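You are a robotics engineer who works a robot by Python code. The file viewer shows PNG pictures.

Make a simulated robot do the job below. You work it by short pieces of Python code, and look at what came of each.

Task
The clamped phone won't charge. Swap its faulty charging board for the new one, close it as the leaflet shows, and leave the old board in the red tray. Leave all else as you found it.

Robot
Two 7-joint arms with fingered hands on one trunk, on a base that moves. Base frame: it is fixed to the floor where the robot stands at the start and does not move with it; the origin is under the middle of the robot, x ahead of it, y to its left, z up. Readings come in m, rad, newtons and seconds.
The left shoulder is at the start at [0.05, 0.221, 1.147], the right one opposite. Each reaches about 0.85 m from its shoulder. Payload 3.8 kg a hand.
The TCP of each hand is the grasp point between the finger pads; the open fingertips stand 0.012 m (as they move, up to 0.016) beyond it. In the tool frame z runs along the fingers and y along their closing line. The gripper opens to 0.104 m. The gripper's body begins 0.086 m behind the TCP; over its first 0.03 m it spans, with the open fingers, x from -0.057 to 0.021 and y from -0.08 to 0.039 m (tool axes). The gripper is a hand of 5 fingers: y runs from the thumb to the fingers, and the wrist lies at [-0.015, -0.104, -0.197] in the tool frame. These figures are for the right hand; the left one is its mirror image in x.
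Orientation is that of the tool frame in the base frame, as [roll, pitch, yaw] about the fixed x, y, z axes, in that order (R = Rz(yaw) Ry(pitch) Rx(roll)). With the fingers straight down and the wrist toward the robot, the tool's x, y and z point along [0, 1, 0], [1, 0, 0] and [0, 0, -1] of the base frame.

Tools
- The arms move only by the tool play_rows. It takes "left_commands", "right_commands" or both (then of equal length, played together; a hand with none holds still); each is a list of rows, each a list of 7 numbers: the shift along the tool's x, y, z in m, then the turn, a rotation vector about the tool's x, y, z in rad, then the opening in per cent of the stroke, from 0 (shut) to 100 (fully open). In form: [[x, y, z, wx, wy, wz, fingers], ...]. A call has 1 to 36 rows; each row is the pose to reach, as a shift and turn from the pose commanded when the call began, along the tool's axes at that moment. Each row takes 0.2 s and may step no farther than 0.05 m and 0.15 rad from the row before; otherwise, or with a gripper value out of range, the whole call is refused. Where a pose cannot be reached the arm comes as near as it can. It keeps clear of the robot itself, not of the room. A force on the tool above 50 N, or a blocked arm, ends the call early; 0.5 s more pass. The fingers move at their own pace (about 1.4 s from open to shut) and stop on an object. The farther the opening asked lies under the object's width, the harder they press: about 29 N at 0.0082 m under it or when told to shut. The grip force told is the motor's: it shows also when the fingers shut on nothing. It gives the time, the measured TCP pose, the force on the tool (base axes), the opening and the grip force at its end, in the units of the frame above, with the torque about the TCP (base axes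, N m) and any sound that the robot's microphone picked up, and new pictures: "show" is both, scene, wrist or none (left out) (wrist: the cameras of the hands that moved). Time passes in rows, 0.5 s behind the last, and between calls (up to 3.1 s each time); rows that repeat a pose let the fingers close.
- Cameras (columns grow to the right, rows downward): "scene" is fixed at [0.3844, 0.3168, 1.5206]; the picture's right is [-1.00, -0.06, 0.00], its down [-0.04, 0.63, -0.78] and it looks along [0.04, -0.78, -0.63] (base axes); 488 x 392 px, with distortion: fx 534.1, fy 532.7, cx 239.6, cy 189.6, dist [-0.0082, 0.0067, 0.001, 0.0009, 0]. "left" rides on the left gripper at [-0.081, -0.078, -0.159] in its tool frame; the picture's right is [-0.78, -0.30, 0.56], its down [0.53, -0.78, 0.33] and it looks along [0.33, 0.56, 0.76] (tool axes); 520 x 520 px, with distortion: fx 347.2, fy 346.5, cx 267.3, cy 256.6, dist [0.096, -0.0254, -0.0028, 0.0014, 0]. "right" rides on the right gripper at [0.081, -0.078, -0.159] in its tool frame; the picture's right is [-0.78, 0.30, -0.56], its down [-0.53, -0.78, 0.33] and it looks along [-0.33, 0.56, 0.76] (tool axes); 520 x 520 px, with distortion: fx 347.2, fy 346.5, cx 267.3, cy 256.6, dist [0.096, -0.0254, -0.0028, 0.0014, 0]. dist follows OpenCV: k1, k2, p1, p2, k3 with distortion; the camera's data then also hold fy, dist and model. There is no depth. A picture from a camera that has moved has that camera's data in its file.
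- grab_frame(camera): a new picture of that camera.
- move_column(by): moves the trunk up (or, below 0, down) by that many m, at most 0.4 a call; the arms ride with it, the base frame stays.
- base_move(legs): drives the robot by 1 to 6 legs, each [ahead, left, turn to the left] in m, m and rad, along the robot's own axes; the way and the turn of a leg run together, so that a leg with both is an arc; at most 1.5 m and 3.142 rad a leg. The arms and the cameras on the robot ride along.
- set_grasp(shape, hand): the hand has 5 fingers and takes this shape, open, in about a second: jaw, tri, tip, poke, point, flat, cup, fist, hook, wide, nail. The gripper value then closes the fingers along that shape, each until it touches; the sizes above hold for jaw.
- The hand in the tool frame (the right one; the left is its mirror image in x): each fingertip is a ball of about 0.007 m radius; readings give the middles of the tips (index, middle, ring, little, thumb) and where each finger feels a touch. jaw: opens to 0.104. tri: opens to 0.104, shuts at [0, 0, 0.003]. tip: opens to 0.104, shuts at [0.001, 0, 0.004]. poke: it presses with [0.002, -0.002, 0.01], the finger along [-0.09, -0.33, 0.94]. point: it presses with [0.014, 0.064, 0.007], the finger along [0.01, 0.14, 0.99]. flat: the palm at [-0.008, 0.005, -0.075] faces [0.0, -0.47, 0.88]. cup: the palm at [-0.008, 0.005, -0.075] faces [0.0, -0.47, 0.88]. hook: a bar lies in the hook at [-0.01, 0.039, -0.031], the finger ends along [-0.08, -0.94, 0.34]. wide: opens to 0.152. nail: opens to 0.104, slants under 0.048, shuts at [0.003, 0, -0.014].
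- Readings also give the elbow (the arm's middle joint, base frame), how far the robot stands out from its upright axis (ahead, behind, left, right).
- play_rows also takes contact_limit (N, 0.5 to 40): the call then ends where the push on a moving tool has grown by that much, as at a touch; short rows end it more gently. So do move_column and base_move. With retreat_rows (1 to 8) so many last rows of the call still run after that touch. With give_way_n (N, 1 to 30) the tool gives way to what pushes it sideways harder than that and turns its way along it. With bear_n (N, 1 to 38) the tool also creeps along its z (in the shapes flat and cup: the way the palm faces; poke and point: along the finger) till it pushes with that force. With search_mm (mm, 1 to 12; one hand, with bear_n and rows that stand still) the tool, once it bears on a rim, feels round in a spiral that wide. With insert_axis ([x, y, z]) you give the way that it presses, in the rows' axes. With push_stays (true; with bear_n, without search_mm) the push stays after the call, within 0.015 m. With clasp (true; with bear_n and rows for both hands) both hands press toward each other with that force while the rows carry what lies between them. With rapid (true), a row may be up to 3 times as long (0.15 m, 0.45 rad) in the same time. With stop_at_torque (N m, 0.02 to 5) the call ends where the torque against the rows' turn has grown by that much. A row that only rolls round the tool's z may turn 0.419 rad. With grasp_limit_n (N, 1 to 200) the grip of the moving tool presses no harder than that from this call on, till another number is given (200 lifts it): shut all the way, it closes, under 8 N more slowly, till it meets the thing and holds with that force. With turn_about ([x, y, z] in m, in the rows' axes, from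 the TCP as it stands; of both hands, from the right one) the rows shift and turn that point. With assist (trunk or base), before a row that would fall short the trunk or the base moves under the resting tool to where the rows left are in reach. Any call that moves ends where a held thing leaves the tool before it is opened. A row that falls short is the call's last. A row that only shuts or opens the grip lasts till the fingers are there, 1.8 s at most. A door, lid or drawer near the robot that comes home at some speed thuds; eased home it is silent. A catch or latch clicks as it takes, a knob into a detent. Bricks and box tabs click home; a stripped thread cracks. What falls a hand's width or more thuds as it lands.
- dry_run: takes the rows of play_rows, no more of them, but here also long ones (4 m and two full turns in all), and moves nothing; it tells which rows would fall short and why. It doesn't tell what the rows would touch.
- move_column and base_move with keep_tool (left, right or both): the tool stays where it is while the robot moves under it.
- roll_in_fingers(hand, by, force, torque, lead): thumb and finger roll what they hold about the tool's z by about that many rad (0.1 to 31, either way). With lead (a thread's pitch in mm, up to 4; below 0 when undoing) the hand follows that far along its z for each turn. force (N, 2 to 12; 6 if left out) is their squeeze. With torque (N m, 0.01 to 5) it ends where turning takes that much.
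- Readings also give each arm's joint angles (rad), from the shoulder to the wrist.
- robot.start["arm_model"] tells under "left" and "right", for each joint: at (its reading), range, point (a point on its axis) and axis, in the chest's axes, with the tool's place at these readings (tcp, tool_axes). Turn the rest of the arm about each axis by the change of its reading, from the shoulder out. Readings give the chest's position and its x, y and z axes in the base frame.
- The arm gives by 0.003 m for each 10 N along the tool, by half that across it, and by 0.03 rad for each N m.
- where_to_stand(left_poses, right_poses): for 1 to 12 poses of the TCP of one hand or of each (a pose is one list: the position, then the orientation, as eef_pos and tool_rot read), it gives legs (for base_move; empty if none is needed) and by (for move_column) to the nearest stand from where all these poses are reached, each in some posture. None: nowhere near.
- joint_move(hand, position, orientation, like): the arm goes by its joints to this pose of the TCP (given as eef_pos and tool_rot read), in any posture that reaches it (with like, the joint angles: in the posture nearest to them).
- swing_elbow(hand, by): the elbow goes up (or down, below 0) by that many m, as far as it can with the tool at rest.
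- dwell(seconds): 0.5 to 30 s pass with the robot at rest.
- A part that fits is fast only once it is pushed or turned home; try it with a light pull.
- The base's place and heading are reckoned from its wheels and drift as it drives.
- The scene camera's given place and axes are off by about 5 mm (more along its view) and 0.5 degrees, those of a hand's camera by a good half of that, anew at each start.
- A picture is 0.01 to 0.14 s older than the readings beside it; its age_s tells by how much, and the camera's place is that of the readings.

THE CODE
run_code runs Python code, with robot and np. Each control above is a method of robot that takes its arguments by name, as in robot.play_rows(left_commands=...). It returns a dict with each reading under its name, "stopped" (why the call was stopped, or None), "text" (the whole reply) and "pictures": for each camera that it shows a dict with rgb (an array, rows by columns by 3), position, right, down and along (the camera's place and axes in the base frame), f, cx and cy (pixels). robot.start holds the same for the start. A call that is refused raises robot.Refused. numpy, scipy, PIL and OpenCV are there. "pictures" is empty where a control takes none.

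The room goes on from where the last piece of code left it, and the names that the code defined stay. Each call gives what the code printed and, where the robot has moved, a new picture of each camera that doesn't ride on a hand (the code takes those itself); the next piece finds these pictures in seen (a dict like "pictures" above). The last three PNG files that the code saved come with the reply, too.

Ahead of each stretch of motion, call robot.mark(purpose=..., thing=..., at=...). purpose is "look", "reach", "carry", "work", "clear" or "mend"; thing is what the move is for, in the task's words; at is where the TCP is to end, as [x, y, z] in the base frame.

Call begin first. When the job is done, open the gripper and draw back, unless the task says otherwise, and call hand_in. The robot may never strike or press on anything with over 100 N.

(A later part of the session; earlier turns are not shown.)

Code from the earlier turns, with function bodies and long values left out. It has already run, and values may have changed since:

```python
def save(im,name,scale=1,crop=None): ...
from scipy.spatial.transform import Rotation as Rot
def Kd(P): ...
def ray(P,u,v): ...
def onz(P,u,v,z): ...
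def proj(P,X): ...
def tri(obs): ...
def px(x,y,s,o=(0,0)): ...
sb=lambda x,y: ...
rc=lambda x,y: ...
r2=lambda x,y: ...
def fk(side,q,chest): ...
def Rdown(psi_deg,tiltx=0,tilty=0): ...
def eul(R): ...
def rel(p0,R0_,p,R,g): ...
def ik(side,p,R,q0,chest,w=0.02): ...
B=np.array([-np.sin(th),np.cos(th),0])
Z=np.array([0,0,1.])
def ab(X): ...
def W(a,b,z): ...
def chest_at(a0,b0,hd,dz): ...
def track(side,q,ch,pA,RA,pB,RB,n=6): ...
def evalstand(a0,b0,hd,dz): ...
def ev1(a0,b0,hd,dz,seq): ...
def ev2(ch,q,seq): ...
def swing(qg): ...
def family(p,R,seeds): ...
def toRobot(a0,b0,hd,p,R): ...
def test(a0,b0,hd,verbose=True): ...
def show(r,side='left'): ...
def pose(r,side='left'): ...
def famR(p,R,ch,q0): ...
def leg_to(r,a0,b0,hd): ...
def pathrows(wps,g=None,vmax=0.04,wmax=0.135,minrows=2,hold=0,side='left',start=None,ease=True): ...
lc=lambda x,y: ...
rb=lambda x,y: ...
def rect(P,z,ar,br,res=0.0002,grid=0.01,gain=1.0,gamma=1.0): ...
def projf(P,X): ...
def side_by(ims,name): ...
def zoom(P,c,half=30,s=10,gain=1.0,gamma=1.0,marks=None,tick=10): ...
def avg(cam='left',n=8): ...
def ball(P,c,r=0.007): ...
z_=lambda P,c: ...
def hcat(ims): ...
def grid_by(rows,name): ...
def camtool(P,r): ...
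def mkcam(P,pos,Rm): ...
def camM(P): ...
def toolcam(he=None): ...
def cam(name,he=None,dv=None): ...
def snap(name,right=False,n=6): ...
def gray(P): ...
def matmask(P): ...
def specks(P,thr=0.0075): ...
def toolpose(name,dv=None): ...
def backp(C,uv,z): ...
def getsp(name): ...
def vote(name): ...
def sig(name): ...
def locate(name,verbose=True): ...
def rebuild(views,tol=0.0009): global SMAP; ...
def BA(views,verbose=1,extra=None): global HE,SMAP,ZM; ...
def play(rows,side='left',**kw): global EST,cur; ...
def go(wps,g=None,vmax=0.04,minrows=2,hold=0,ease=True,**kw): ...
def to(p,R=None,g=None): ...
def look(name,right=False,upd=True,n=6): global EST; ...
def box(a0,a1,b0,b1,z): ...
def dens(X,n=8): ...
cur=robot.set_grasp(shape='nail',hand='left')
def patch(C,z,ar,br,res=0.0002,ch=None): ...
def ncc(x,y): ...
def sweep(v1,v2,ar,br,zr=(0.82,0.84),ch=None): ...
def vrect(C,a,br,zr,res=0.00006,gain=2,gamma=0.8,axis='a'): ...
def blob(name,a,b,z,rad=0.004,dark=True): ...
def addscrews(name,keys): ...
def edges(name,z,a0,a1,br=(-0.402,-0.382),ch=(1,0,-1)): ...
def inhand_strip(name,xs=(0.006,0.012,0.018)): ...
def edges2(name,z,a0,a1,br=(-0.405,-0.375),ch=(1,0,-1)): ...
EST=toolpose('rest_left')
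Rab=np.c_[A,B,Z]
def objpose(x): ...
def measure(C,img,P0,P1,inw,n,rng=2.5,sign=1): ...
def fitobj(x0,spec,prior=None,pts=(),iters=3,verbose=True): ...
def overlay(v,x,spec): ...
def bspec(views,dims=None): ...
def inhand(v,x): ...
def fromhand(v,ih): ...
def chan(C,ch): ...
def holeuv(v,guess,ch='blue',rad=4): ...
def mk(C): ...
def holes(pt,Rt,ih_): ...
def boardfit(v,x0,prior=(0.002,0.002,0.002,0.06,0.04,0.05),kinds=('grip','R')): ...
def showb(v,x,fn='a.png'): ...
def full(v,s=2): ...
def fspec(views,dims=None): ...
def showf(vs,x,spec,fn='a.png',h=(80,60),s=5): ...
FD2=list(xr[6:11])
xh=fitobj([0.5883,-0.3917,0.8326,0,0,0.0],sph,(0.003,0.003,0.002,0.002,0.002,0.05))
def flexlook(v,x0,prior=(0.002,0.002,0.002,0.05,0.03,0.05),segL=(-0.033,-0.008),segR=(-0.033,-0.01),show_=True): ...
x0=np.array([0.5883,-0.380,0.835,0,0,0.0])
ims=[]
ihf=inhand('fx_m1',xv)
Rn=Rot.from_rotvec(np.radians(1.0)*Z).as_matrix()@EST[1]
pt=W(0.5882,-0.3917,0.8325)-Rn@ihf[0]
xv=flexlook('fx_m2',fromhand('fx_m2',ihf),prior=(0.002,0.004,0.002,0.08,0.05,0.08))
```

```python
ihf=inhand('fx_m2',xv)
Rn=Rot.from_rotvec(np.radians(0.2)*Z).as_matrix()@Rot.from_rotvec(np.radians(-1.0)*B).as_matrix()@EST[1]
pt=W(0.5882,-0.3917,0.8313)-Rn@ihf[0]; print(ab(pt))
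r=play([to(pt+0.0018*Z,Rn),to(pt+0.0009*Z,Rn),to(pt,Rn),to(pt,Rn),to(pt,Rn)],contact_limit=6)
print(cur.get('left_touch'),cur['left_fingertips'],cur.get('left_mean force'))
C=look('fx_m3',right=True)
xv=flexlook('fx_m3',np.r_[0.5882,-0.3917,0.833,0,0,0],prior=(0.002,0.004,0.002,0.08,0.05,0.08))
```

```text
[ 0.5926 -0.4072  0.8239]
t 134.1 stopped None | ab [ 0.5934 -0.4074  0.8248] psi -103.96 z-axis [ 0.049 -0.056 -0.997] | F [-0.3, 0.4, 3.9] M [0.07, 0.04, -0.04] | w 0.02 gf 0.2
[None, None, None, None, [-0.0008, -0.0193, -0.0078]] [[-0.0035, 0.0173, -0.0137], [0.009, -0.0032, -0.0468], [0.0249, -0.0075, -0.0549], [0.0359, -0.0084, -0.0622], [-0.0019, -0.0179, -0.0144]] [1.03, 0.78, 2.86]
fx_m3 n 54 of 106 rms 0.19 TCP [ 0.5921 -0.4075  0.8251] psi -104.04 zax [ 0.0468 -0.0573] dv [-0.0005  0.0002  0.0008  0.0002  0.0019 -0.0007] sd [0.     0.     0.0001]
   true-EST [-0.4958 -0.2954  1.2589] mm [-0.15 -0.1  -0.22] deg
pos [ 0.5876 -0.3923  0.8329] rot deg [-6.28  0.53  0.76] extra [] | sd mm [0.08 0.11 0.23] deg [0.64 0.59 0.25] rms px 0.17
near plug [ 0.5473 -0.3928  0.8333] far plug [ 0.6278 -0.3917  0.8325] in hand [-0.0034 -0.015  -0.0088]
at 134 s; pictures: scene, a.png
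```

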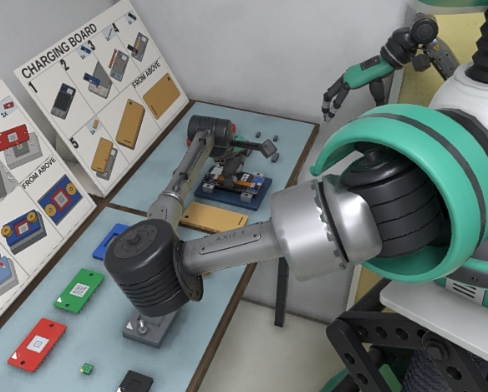

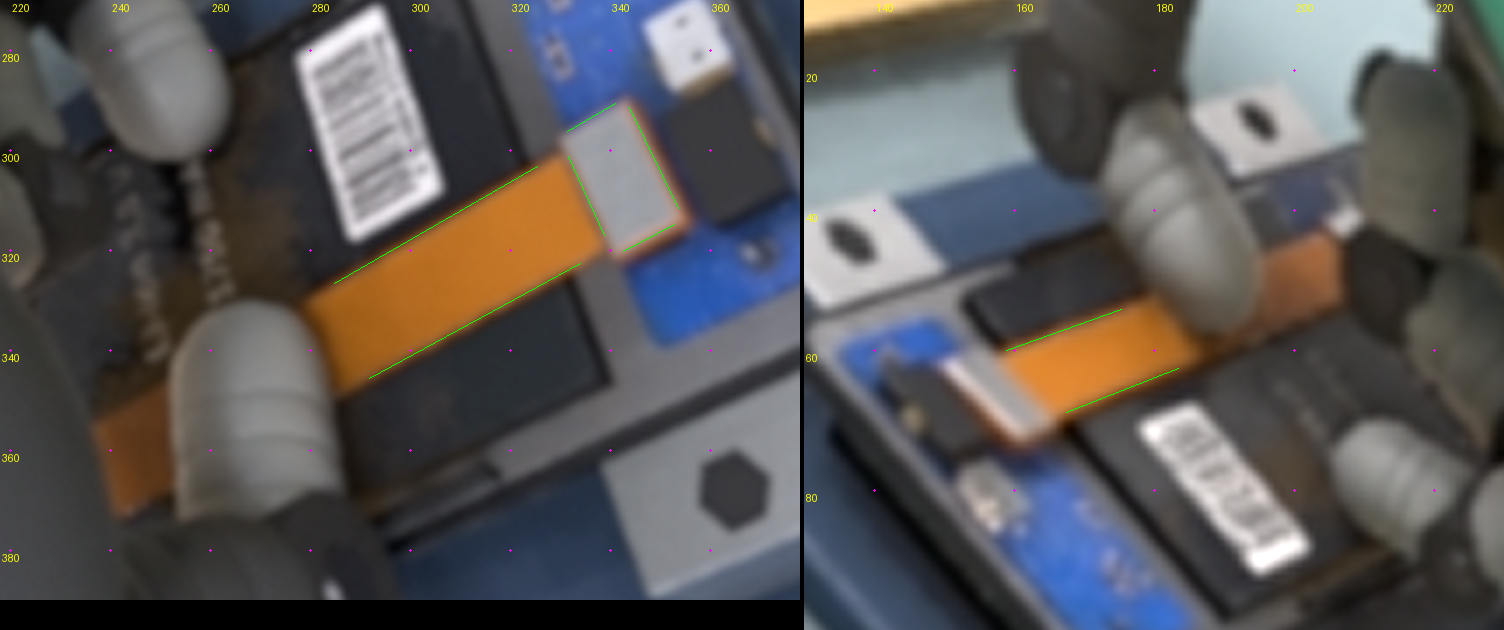

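```python
robot.mark(purpose='mend',thing='flex cable: twist the thumb nail free while pressing it down',at=list(map(float,W(0.600,-0.403,0.825))))
def twistrows(piv_tool,ang,n,shift=np.zeros(3),g=None):
    p,R=EST; c=p+R@np.array(piv_tool); rows=[]
    for k in range(1,n+1):
        Rk=Rot.from_rotvec(np.radians(ang*k/n)*Z).as_matrix()@R
        rows.append(to(c+shift*min(1,2*k/n)-Rk@np.array(piv_tool),Rk,g))
    return rows
rows=twistrows([-0.0025,-0.018,-0.008],30,6,W(0.0005,0.0005,0))
r=play(rows,bear_n=4)
print(cur.get('left_touch'),cur['left_fingertips'],cur.get('left_mean force'))
C=look('fx_m4',right=True)
xv=flexlook('fx_m4',xv,prior=(0.002,0.004,0.002,0.08,0.05,0.08))
```

```text
t 135.7 stopped None | ab [ 0.601  -0.4036  0.8259] psi -73.88 z-axis [ 0.07  -0.025 -0.997] | F [-0.7, 0.5, 4.2] M [0.06, 0.06, 0.01] | w 0.0203 gf 0.0
[None, None, None, None, [-0.001, -0.0192, -0.0082]] [[-0.0035, 0.0173, -0.0137], [0.009, -0.0032, -0.0468], [0.0249, -0.0075, -0.0549], [0.0359, -0.0084, -0.0622], [-0.0022, -0.0174, -0.0158]] None
fx_m4 n 75 of 130 rms 0.21 TCP [ 0.601  -0.4033  0.8251] psi -73.89 zax [ 0.0685 -0.0259] dv [-0.0001  0.0001 -0.0002  0.0004  0.0001 -0.001 ] sd [0.     0.     0.0001]
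   true-EST [ 0.0096  0.3516 -0.7635] mm [ 0.    0.09 -0.01] deg
pos [ 0.5807 -0.3939  0.8226] rot deg [-2.49 25.15 -0.19] extra [] | sd mm [0.44 0.15 0.27] deg [1.2  0.89 0.36] rms px 0.74
near plug [ 0.5442 -0.3934  0.8396] far plug [ 0.6171 -0.3944  0.8055] in hand [-0.012  -0.0191  0.0009]
at 136 s; pictures: scene, a.png
```

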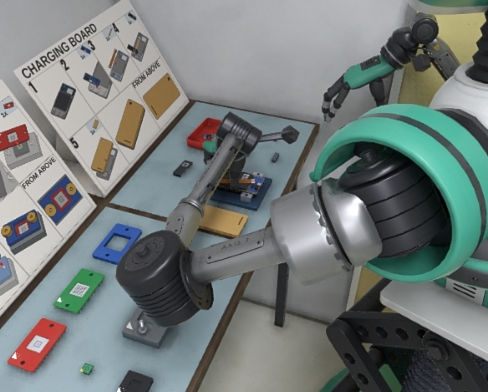

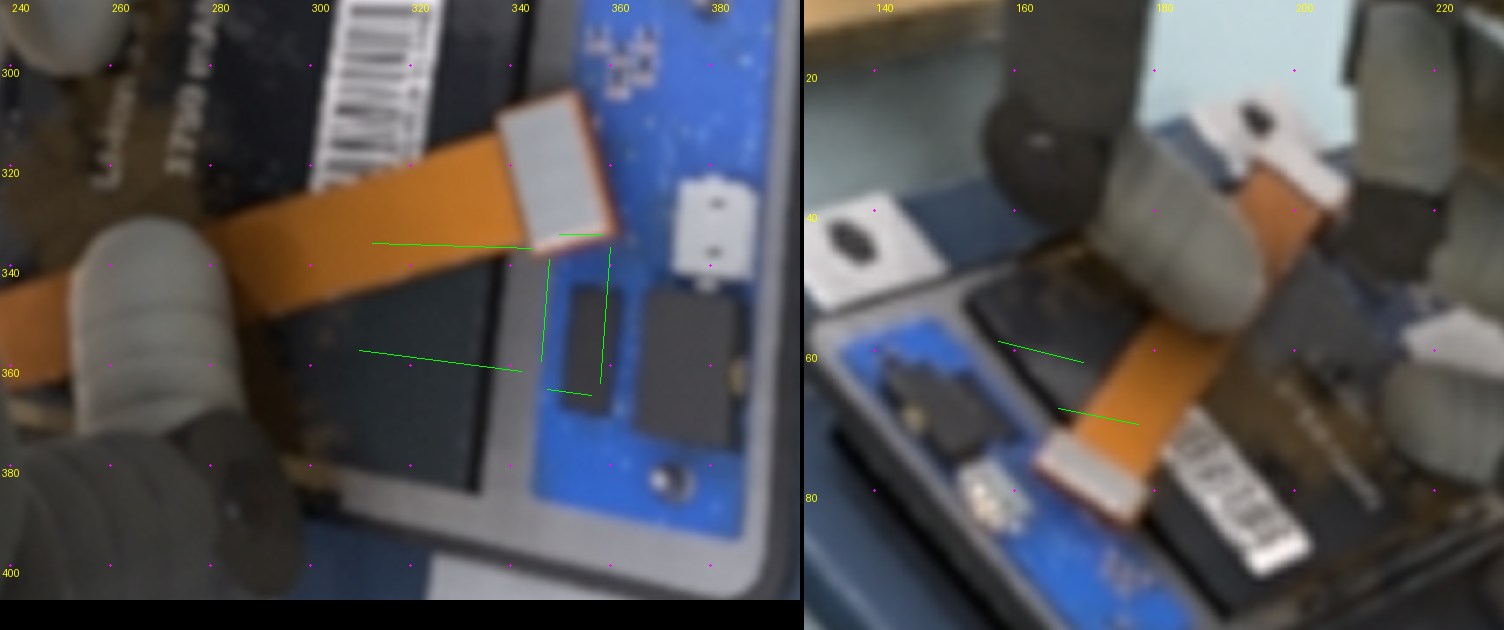

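```python
C=cam('fx_m4')
q=ab(onz(C,349.5,321,0.833)); print(q)
x0=np.r_[0.5878,-0.392,0.833,0,0,np.radians(21)]
p,R=objpose(x0); x0[:2]+=(q-ab(p+R@[-FD2[0],0,0]))[:2]
xv=flexlook('fx_m4',x0,prior=(0.002,0.004,0.002,0.08,0.05,0.08))
xv=flexlook('fx_m4',xv,prior=(0.002,0.004,0.002,0.08,0.05,0.08))
p,R=objpose(xv)
for sx in (-1,1):
    for sy in (-1,1): print(sx,sy,ab(p+R@[sx*(FD2[0]-0.0038),sy*0.0063,-0.002]))
pt_,Rt_=toolpose('fx_m4'); print('ball in flex frame',R.T@(pt_+Rt_@np.array(cur['left_fingertips'][4])-p))
full('fx_m4').save('b.png')
```

```text
[ 0.5505 -0.4061  0.833 ]
pos [ 0.5885 -0.3922  0.8329] rot deg [-7.42 -0.05 19.92] extra [] | sd mm [0.12 0.14 0.34] deg [0.98 0.85 0.23] rms px 0.21
near plug [ 0.5506 -0.4059  0.8338] far plug [ 0.6263 -0.3785  0.8321] in hand [-0.0041 -0.0156 -0.0089]
pos [ 0.5885 -0.3922  0.8329] rot deg [-7.58 -0.07 19.91] extra [] | sd mm [0.11 0.14 0.34] deg [0.96 0.85 0.23] rms px 0.20
near plug [ 0.5506 -0.4059  0.8338] far plug [ 0.6263 -0.3785  0.8321] in hand [-0.0041 -0.0156 -0.0089]
-1 -1 [ 0.5564 -0.4107  0.8326]
-1 1 [ 0.5521 -0.399   0.8309]
1 -1 [ 0.6249 -0.3859  0.831 ]
1 1 [ 0.6206 -0.3742  0.8294]
ball in flex frame [0.001  0.0016 0.0071]
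at 136 s; pictures: a.png, b.png
```

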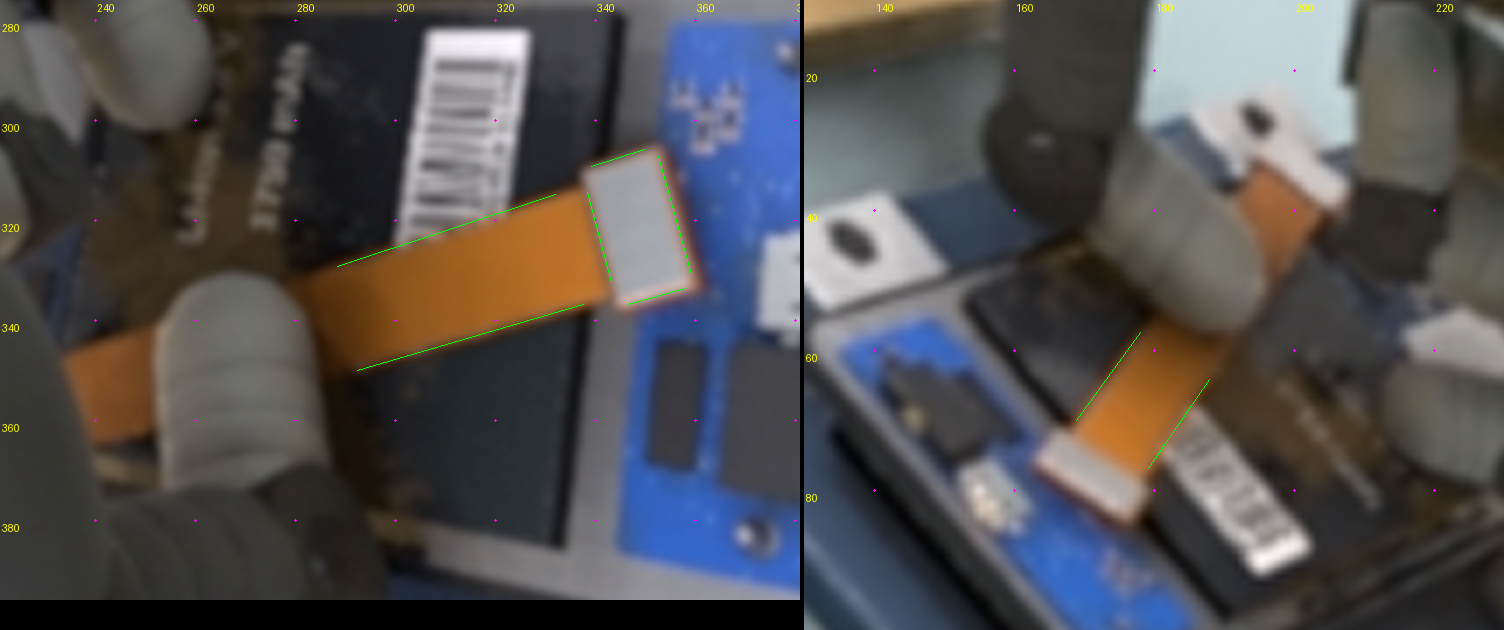

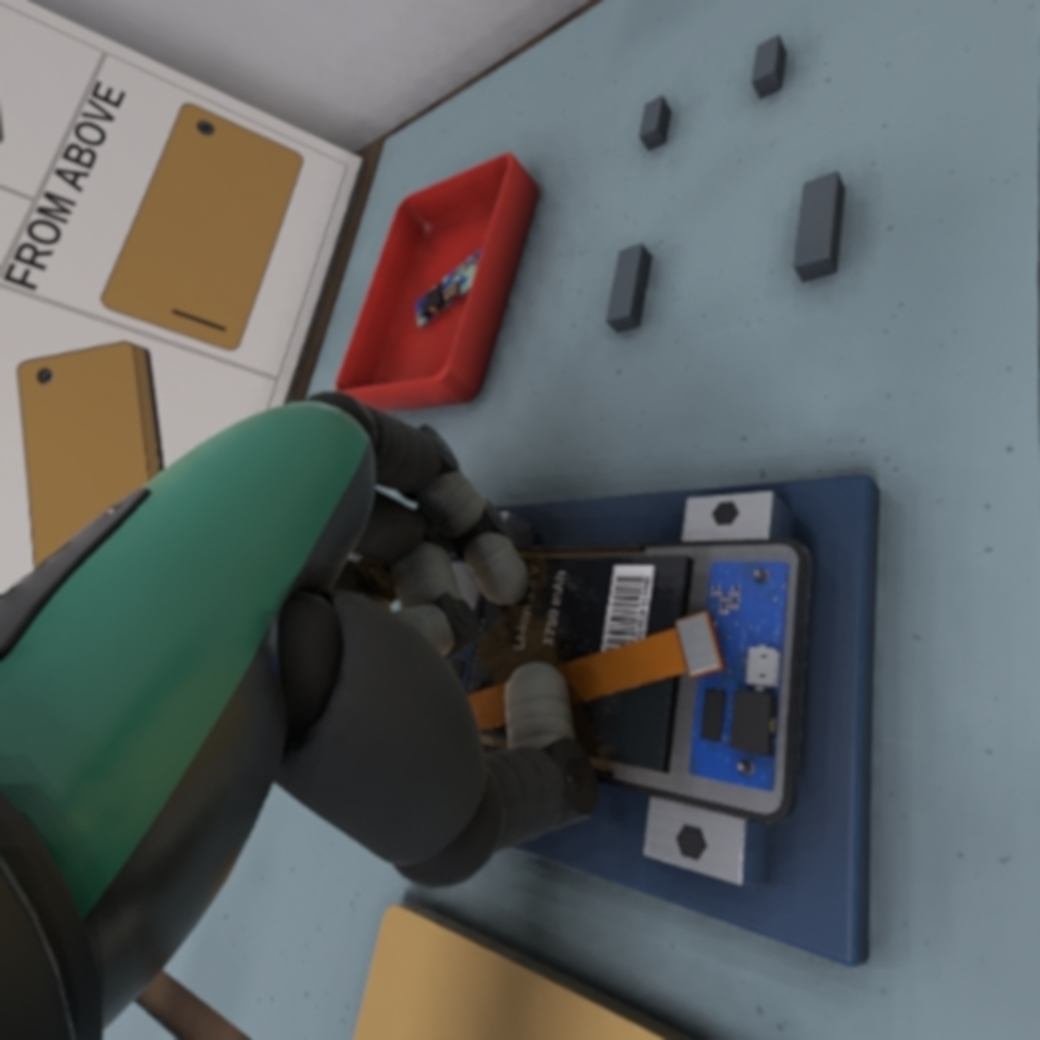

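```python
ims=[]
for v in ['fx_m4','fx_hover','rest_left','nb_left']:
    ims.append(rect(cam(v),0.809,(0.525,0.645),(-0.635,-0.495),res=0.00035,grid=0.02,gain=1.5,gamma=0.8))
hcat(ims).save('a.png')
ims=[]
for v in ['fx_hover','rest_left']:
    ims.append(rect(cam(v),0.809,(0.535,0.625),(-0.56,-0.50),res=0.00012,grid=0.01,gain=1.5,gamma=0.8))
hcat(ims).save('b.png')
```

```text
at 136 s; pictures: a.png, b.png
```

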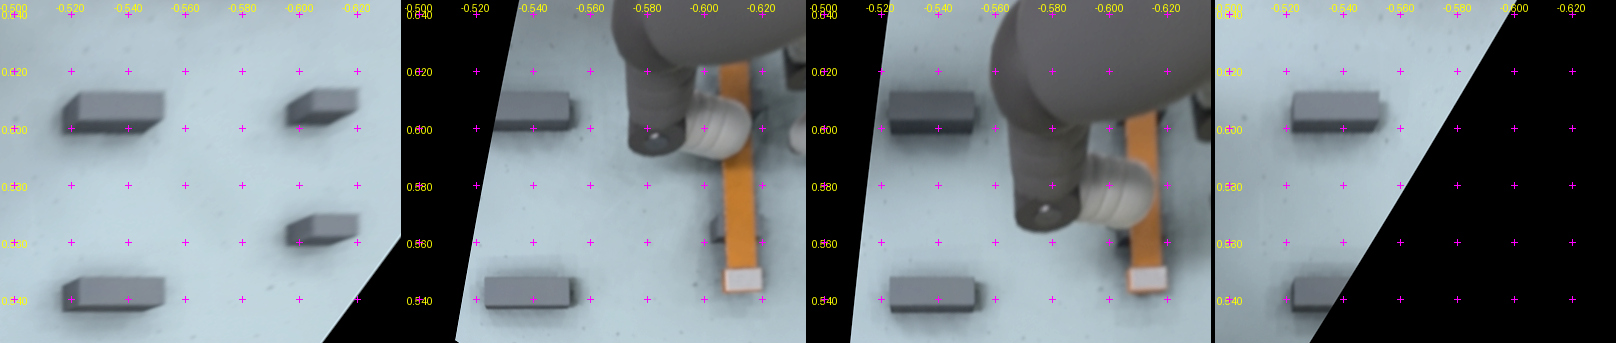

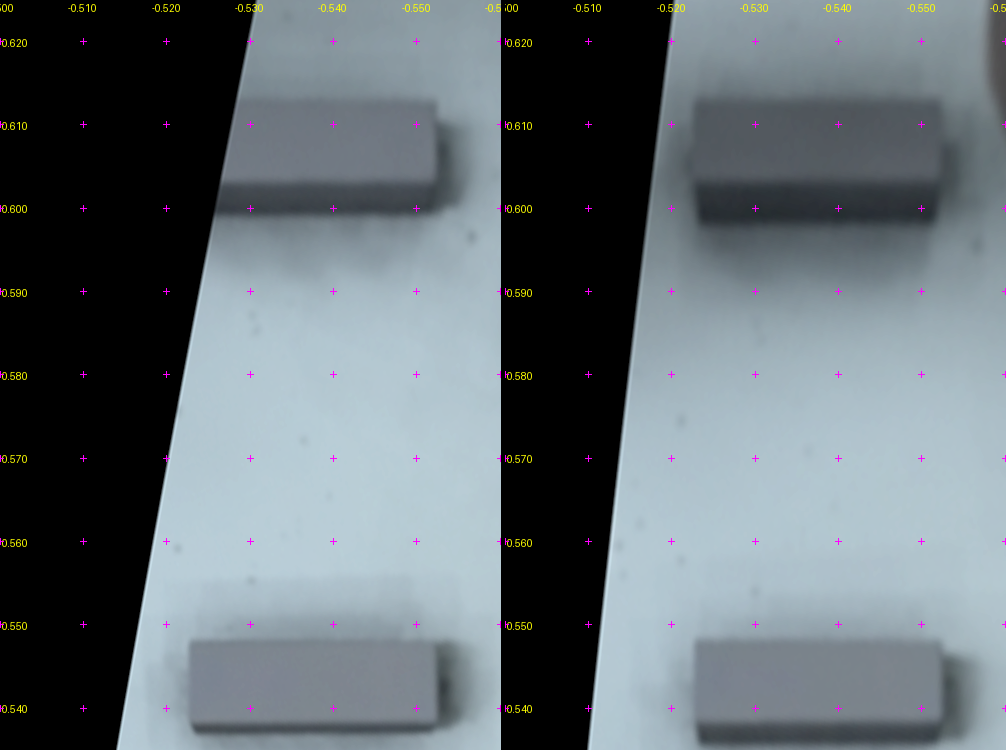

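```python
robot.mark(purpose='mend',thing='flex cable: take it to the long rests to strip it off the thumb nail',at=list(map(float,W(0.576,-0.578,0.798))))
ihf=inhand('fx_m4',xv)
Rn=Rot.from_rotvec(np.radians(0.8)*B).as_matrix()@Rot.from_rotvec(np.radians(-21.0)*Z).as_matrix()@EST[1]
Ro=Rn@ihf[1]; print(np.degrees(Rot.from_matrix(Rab.T@Ro).as_rotvec()))
def at(a,b,z,R=None): 
    R=Rn if R is None else R
    return (W(a,b,z)-R@ihf[0],R)
wps=[(EST[0]+0.012*Z,EST[1]),at(0.580,-0.45,0.846),at(0.569,-0.545,0.828),at(0.568,-0.566,0.818),at(0.568,-0.567,0.811)]
print(ab(wps[-1][0]))
rows=pathrows(wps,None,vmax=0.022,start=EST)
d=robot.dry_run(left_commands=[list(map(float,r)) for r in rows]); print(len(rows),d['text'][:200])
if 'every row is in reach' in d['text']:
    r=play(rows)
    print(cur.get('left_touch'),cur['left_fingertips'])
    C=look('fx_c1',right=True)
    x0=fromhand('fx_c1',ihf); print(x0)
    full('fx_c1').save('a.png'); full('fx_c1R').save('b.png')
```

```text
[-7.4376  2.1005 -1.0033]
[ 0.5756 -0.5818  0.8031]
11 every row is in reach
left fingertips at the last pose, as now bent (base frame): [[0.379, -0.739, 0.816], [0.392, -0.718, 0.848], [0.408, -0.715, 0.856], [0.419, -0.714, 0.863], [0.383, -0.704, 0.816
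t 138.5 stopped None | ab [ 0.5772 -0.5815  0.7994] psi -94.86 z-axis [ 0.045 -0.044 -0.998] | F [-0.4, -0.1, 0.8] M [-0.01, 0.03, 0.01] | w 0.0203 gf 0.0
[None, None, None, None, [-0.0033, -0.0181, -0.01]] [[-0.0035, 0.0173, -0.0137], [0.009, -0.0032, -0.0468], [0.0249, -0.0075, -0.0549], [0.0359, -0.0084, -0.0622], [-0.0025, -0.0181, -0.0143]]
fx_c1 n 28 of 94 rms 0.23 TCP [ 0.5767 -0.5817  0.7999] psi -94.77 zax [ 0.0449 -0.0456] dv [-0.0008 -0.0002 -0.0001  0.0014  0.      0.0016] sd [0.0001 0.     0.0001]
   true-EST [ 1.033   0.1744 -3.1632] mm [ 0.1  -0.27  0.09] deg
[ 0.569  -0.5669  0.8079 -0.1267  0.0325 -0.0162]
at 138 s; pictures: scene, a.png, b.png
```

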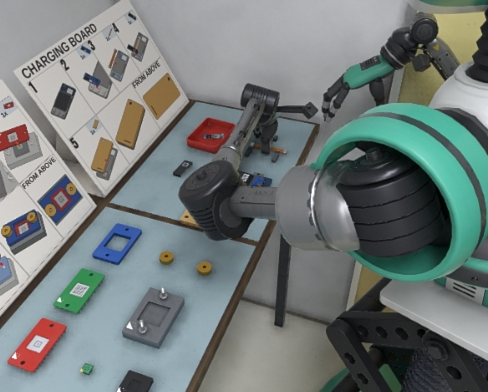

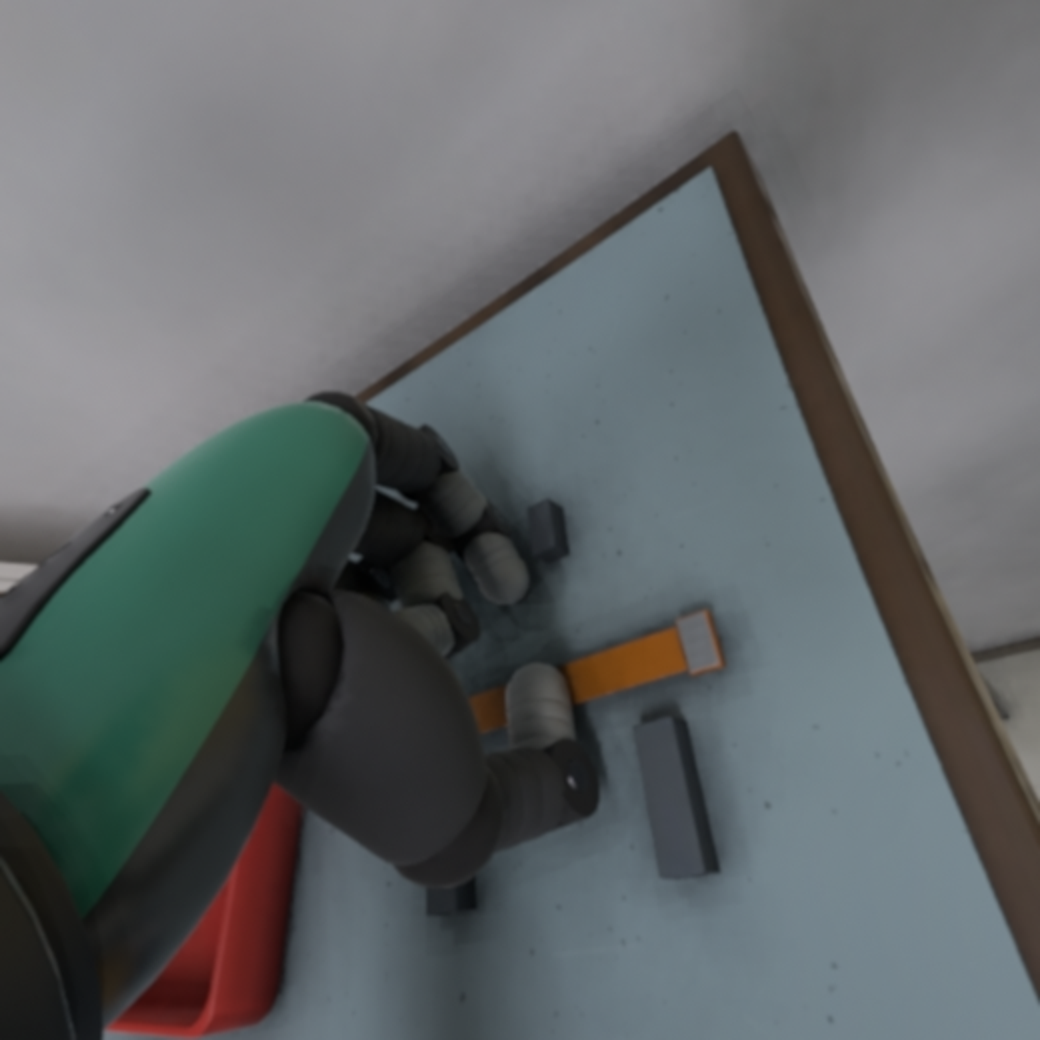

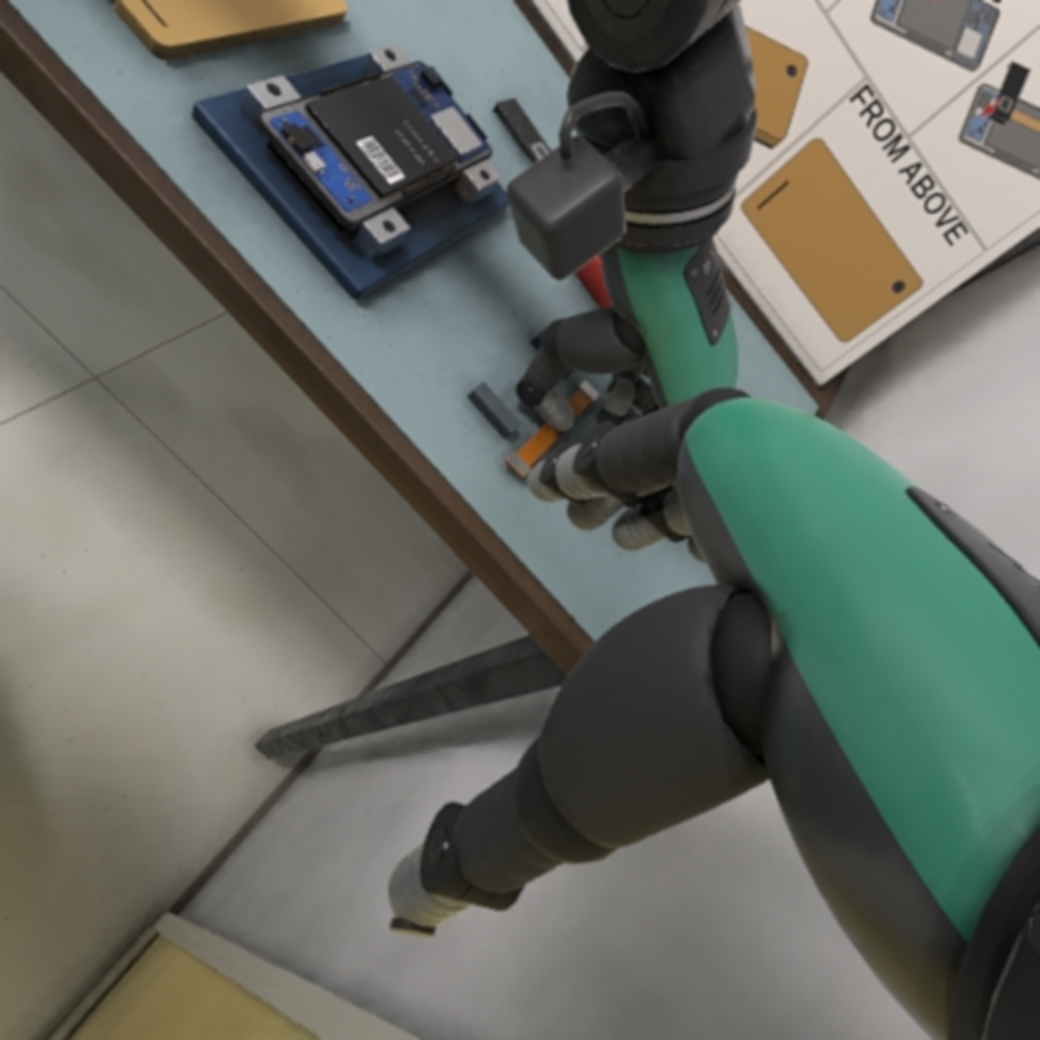

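```python
sp1=fspec([('fx_c1','n',[(-0.033,-0.009)]),('fx_c1R','',[(-0.033,-0.012)])],FD2)
xv=fitobj(x0,sp1,(0.002,0.002,0.0015,0.08,0.03,0.08)); p,R=objpose(xv)
print('near',ab(p+R@[-FD2[0],0,0]),'far',ab(p+R@[FD2[0],0,0]))
hcat([zoom(cam('fx_c1'),(300,335),(80,60),5,1.4,0.9,overlay('fx_c1',xv,sp1),tick=20),zoom(cam('fx_c1R'),(275,215),(40,35),8,1.6,0.9,overlay('fx_c1R',xv,sp1),tick=20)]).save('a.png')
```

```text
pos [ 0.5691 -0.5668  0.8076] rot deg [-3.95  1.43 -0.11] extra [] | sd mm [0.19 0.18 0.51] deg [0.9  1.   0.33] rms px 0.12
near [ 0.5289 -0.5667  0.8086] far [ 0.6093 -0.567   0.8066]
at 138 s; pictures: a.png
```

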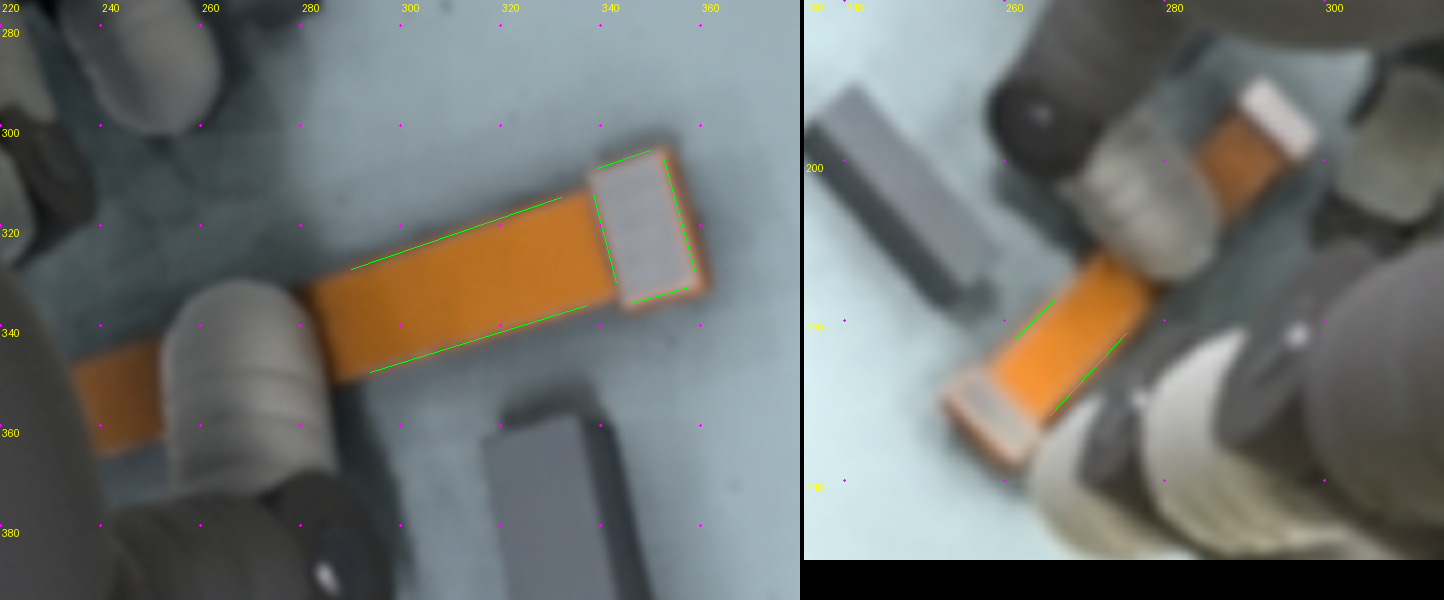

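```python
robot.mark(purpose='mend',thing='flex cable: strip it off the thumb nail against the rests',at=list(map(float,EST[0]+W(-0.001,0.022,-0.0018))))
p0=EST[0].copy()
rows=[to(p0+W(-0.001,db,-0.0018)) for db in (0.004,0.008,0.011,0.014,0.017,0.020,0.022,0.022)]
r=play(rows,contact_limit=14)
print(cur.get('left_touch'),cur['left_fingertips'],cur.get('left_mean force'))
C=look('fx_c2',right=True)
hcat([zoom(cam('fx_c2'),(290,320),(90,70),4,1.4,0.9,tick=20),zoom(cam('fx_c2R'),(270,210),(45,35),8,1.6,0.9,tick=20)]).save('a.png')
```

```text
t 140.4 stopped None | ab [ 0.5749 -0.5593  0.7995] psi -94.64 z-axis [ 0.046 -0.049 -0.998] | F [-0.3, -0.4, -0.5] M [0.0, -0.02, 0.0] | w 0.0198 gf 0.0
None [[-0.0035, 0.0173, -0.0137], [0.009, -0.0032, -0.0468], [0.0249, -0.0075, -0.0549], [0.0359, -0.0084, -0.0622], [-0.0026, -0.0186, -0.0153]] None
fx_c2 n 32 of 108 rms 0.20 TCP [ 0.5747 -0.5595  0.7996] psi -94.67 zax [ 0.0459 -0.0481] dv [-0.0008  0.0004  0.0001  0.0015 -0.0002 -0.0003] sd [0.     0.     0.0001]
   true-EST [-1.0009  0.1903  1.461 ] mm [-0.16 -0.01  0.1 ] deg
at 140 s; pictures: scene, a.png
```

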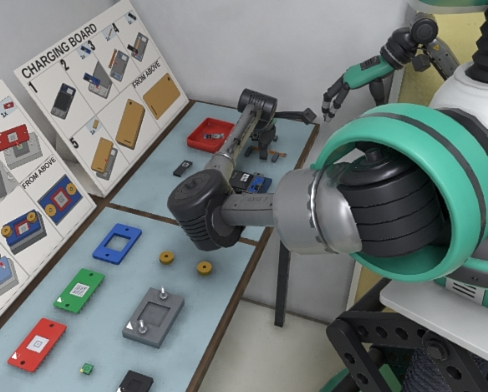

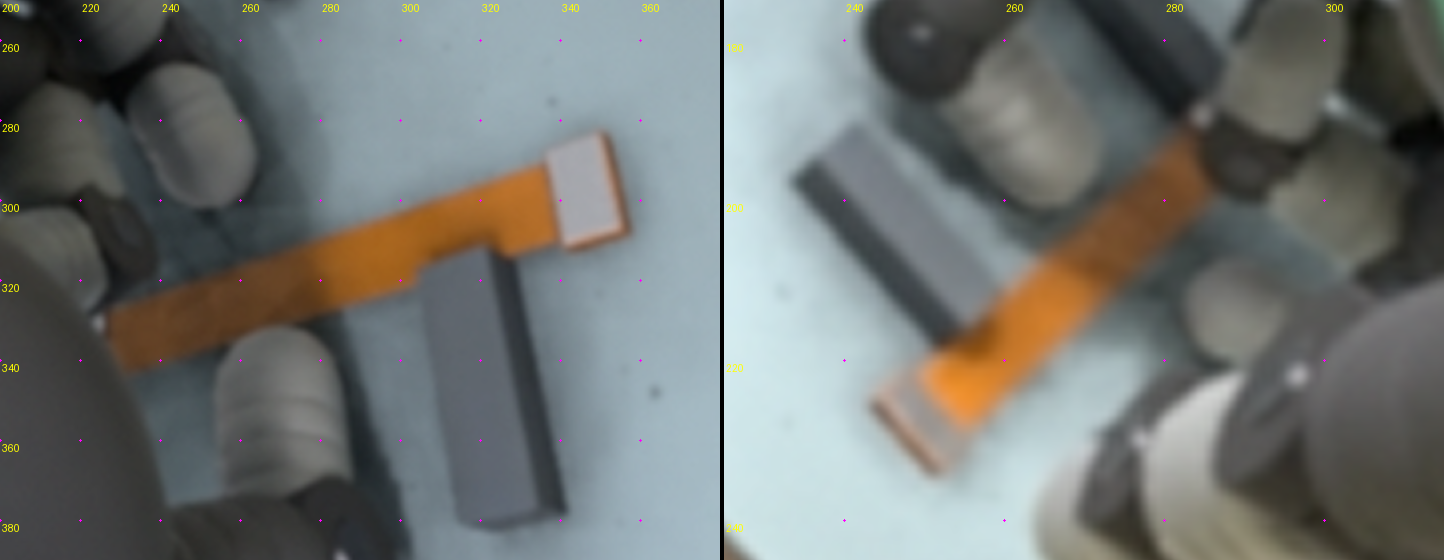

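```python
sp1=fspec([('fx_c2','n',[(-0.012,-0.003),(0.008,0.028)]),('fx_c2R','',[(-0.022,0.015)])],FD2)
xv=fitobj([0.568,-0.559,0.8045,0,0,-0.015],sp1,(0.003,0.003,0.0015,0.01,0.005,0.08)); 
xv=fitobj(xv,sp1,(0.003,0.003,0.0015,0.01,0.005,0.08)); p,R=objpose(xv)
print('near',ab(p+R@[-FD2[0],0,0]),'far',ab(p+R@[FD2[0],0,0]))
hcat([zoom(cam('fx_c2'),(290,310),(80,60),5,1.4,0.9,overlay('fx_c2',xv,sp1),tick=20),zoom(cam('fx_c2R'),(270,210),(40,35),8,1.6,0.9,overlay('fx_c2R',xv,sp1),tick=20)]).save('a.png')
# earlier plug grip, same model
for v in ['plug_grip','plug_up2','rest_pre']:
    print(v,ab(toolpose(v)[0]),np.degrees(np.arctan2(toolpose(v)[1][1,1],toolpose(v)[1][0,1])))
print(inhand('plug_grip',np.r_[xh[:3],0,0,xh[5]])[0]+[-FD2[0],0,0])
hcat([zoom(cam(v),(250,325),(50,45),5,1.5,0.9,tick=20) for v in ['plug_grip','plug_up2','rest_pre']]).save('b.png')
```

```text
pos [ 0.5675 -0.5584  0.8041] rot deg [ 2.03 -0.13 -1.61] extra [] | sd mm [0.13 0.08 0.21] deg [0.65 0.3  0.15] rms px 0.22
pos [ 0.5675 -0.5584  0.8042] rot deg [ 2.4  -0.23 -1.58] extra [] | sd mm [0.12 0.08 0.21] deg [0.49 0.29 0.14] rms px 0.19
near [ 0.5273 -0.5573  0.804 ] far [ 0.6077 -0.5595  0.8043]
plug_grip [ 0.5522 -0.3932  0.8239] -106.8874819761782
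plug_up2 [ 0.5521 -0.3927  0.8317] -106.87133759182092
rest_pre [ 0.5534 -0.6125  0.808 ] -106.32670038032276
[-0.004  -0.0017 -0.0083]
at 140 s; pictures: a.png, b.png
```

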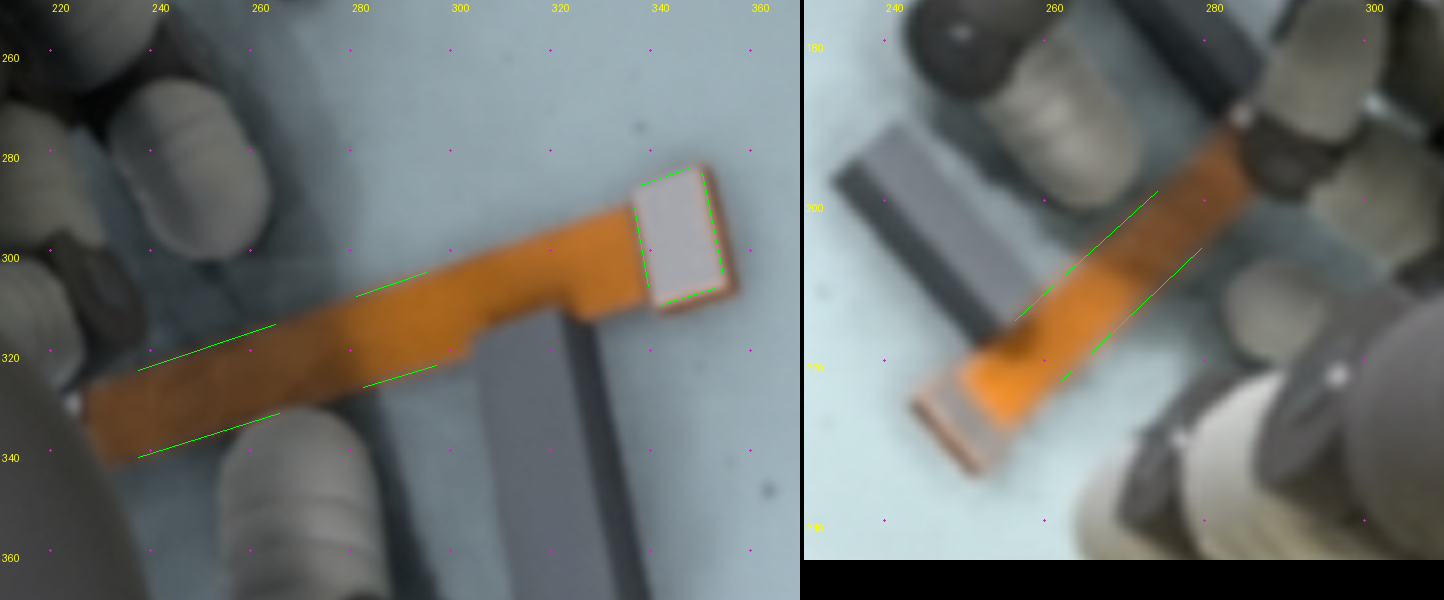

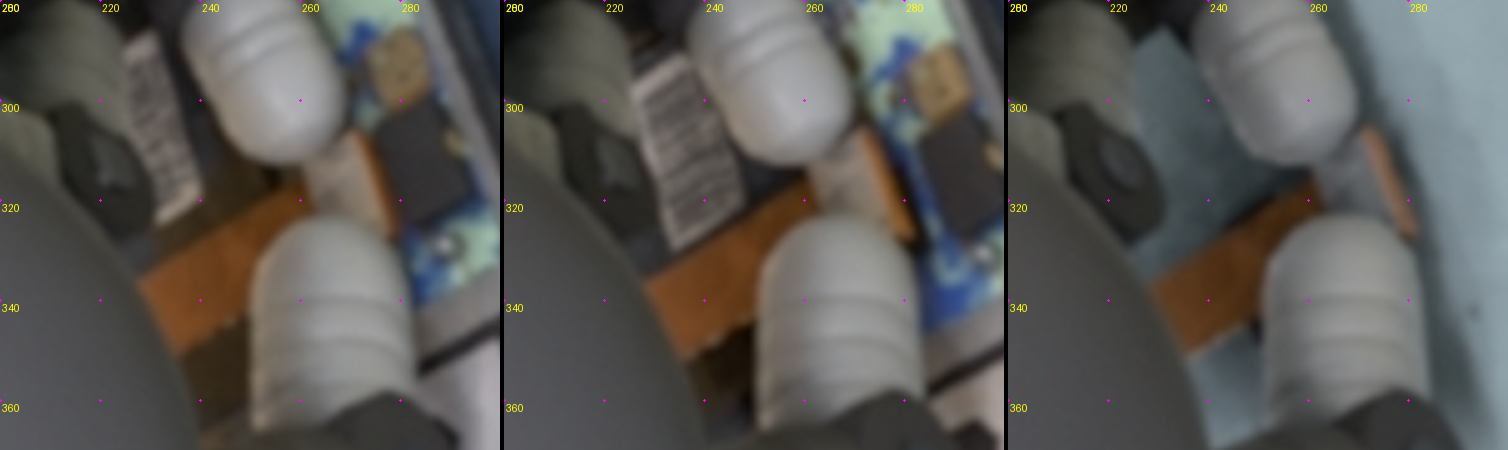

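```python
xm=xv.copy()
RF=Rdown(-108.4)
pg=W(0.5304,-0.5593,0.7958)
robot.mark(purpose='mend',thing='flex cable: take it by its near plug',at=list(map(float,pg)))
wps=[(EST[0]+0.010*Z+W(-0.002,0,0),EST[1]),(W(0.555,-0.5593,0.812),Rdown(-102)),(W(0.532,-0.5593,0.810),RF),(pg+0.006*Z,RF)]
rows=pathrows(wps,14,vmax=0.011,start=EST)
d=robot.dry_run(left_commands=[list(map(float,r)) for r in rows]); print(len(rows),d['text'][:100])
if 'every row is in reach' in d['text']:
    r=play(rows,contact_limit=8) if False else play(rows)
    C=look('fp_pre',right=True)
    p,R=objpose(xm)
    pl=np.array([[-FD2[0]+sx*0.0037,sy*0.00626,0] for sx,sy in((-1,-1),(1,-1),(1,1),(-1,1),(-1,-1))])
    hcat([zoom(C,(265,320),(60,55),6,1.5,0.9,[projf(C,p+pl@R.T)],tick=20),zoom(cam('fp_preR'),(250,215),(40,35),8,1.6,0.9,[projf(cam('fp_preR'),p+pl@R.T)],tick=20)]).save('a.png')
```

```text
7 every row is in reach
left fingertips at the last pose, as now bent (base frame): [[0.339, -0.704, 0
t 142.2 stopped None | ab [ 0.5305 -0.5591  0.8016] psi -108.51 z-axis [ 0.003 -0.002 -1.   ] | F [-0.7, 0.1, -0.3] M [0.01, -0.01, -0.01] | w 0.0145 gf 0.1
fp_pre n 21 of 61 rms 0.14 TCP [ 0.5312 -0.5584  0.8012] psi -108.47 zax [ 0.0032 -0.0014] dv [ 0.0001  0.0002 -0.0001  0.0013 -0.0008  0.0003] sd [0.0001 0.0001 0.0001]
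   true-EST [ 0.8418  0.8963 -0.6355] mm [-0.13 -0.15 -0.07] deg
at 142 s; pictures: scene, a.png
```

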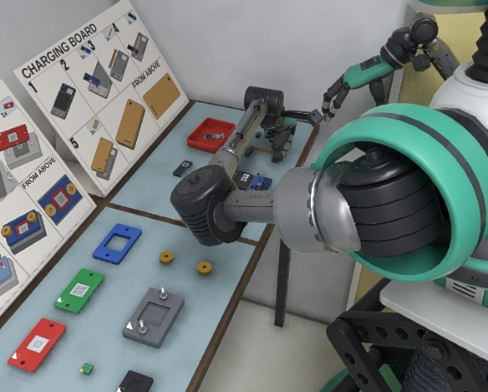

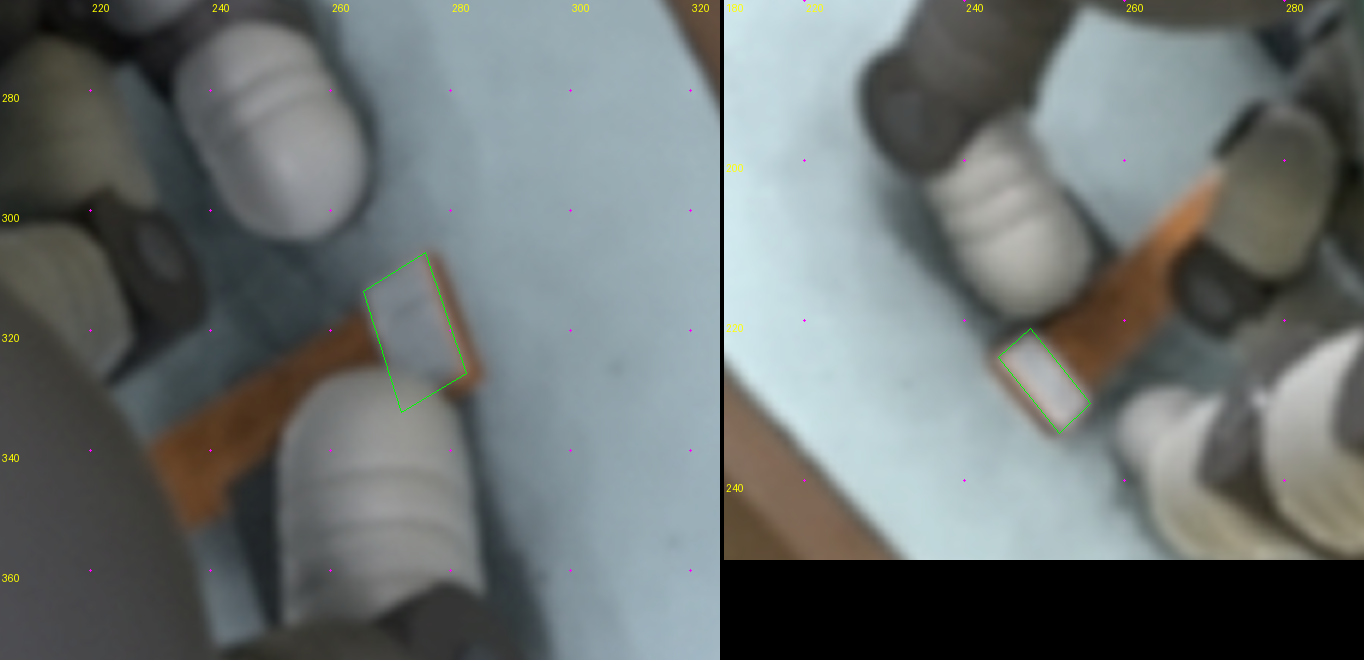

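```python
pg=W(0.5305,-0.5592,0.7957)
r=play([to(pg+0.003*Z,RF),to(pg+0.001*Z,RF),to(pg,RF),to(pg,RF)],contact_limit=3)
print(cur.get('left_touch'))
C=look('fp_low',right=True)
print(inhand('fp_low',xm)[0]+[-FD2[0],0,0])
pt_,Rt_=toolpose('fp_low'); p,R=objpose(xm); print('plug in tool',Rt_.T@(p+R@[-FD2[0],0,0]-pt_))
```

```text
t 143.2 stopped None | ab [ 0.5315 -0.5601  0.7949] psi -108.51 z-axis [-0.007  0.004 -1.   ] | F [0.4, 0.4, -0.2] M [0.0, -0.03, 0.01] | w 0.0145 gf 0.1
[None, None, None, None, [0.0052, -0.0364, -0.013]]
fp_low n 20 of 60 rms 0.16 TCP [ 0.531  -0.5592  0.7963] psi -108.42 zax [-0.0079  0.0041] dv [-0.0001  0.0005  0.0018  0.0004 -0.0004  0.0013] sd [0.0001 0.0001 0.0001]
   true-EST [ 0.5169 -0.0176  0.6258] mm [ 0.36  0.36 -0.01] deg
[-0.0039 -0.0019 -0.0081]
plug in tool [-0.0039 -0.0018 -0.0077]
at 143 s; pictures: scene
```

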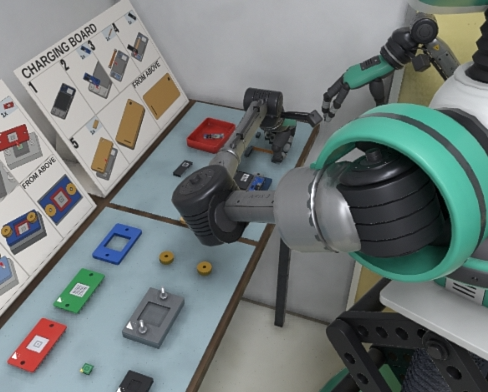

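```python
pg=EST[0]+W(-0.0004,0,-0.0007)
r=play([to(pg),to(pg,g=0),to(pg,g=0),to(pg,g=0)],grasp_limit_n=9)
print(cur.get('left_touch'),cur['left_fingertips'])
C=look('fp_grip',right=True)
pt_,Rt_=toolpose('fp_grip'); print('plug in tool',Rt_.T@(p+R@[-FD2[0],0,0]-pt_))
stp=np.array([[-0.036,0.0051,-0.0009],[0.036,0.0051,-0.0009],[0.036,-0.0051,-0.0009],[-0.036,-0.0051,-0.0009]])
hcat([zoom(C,(255,320),(60,55),6,1.5,0.9,[projf(C,p+pl@R.T),projf(C,p+stp@R.T)],tick=20),zoom(cam('fp_gripR'),(255,215),(40,35),8,1.6,0.9,[projf(cam('fp_gripR'),p+pl@R.T),projf(cam('fp_gripR'),p+stp@R.T)],tick=20)]).save('a.png')
```

```text
t 144.4 stopped None | ab [ 0.5311 -0.5608  0.7951] psi -108.51 z-axis [-0.007  0.002 -1.   ] | F [-0.3, 0.1, 2.5] M [-0.03, 0.0, -0.01] | w 0.0082 gf 8.8
[[-0.0013, 0.0072, -0.0075], None, None, None, [-0.0006, -0.0082, -0.0084]] [[-0.0032, 0.0114, -0.0138], [0.0094, -0.0028, -0.0518], [0.0254, -0.0072, -0.0581], [0.0359, -0.0081, -0.0649], [-0.0034, -0.0133, -0.0154]]
fp_grip n 20 of 60 rms 0.17 TCP [ 0.5298 -0.5594  0.7954] psi -108.42 zax [-0.0077  0.0032] dv [-0.0003  0.0008 -0.0001  0.002  -0.0005  0.0016] sd [0.0001 0.0001 0.0001]
   true-EST [-0.7682 -0.1599 -0.1781] mm [-0.06  0.01 -0.  ] deg
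plug in tool [-0.0027 -0.002  -0.0086]
at 144 s; pictures: scene, a.png
```

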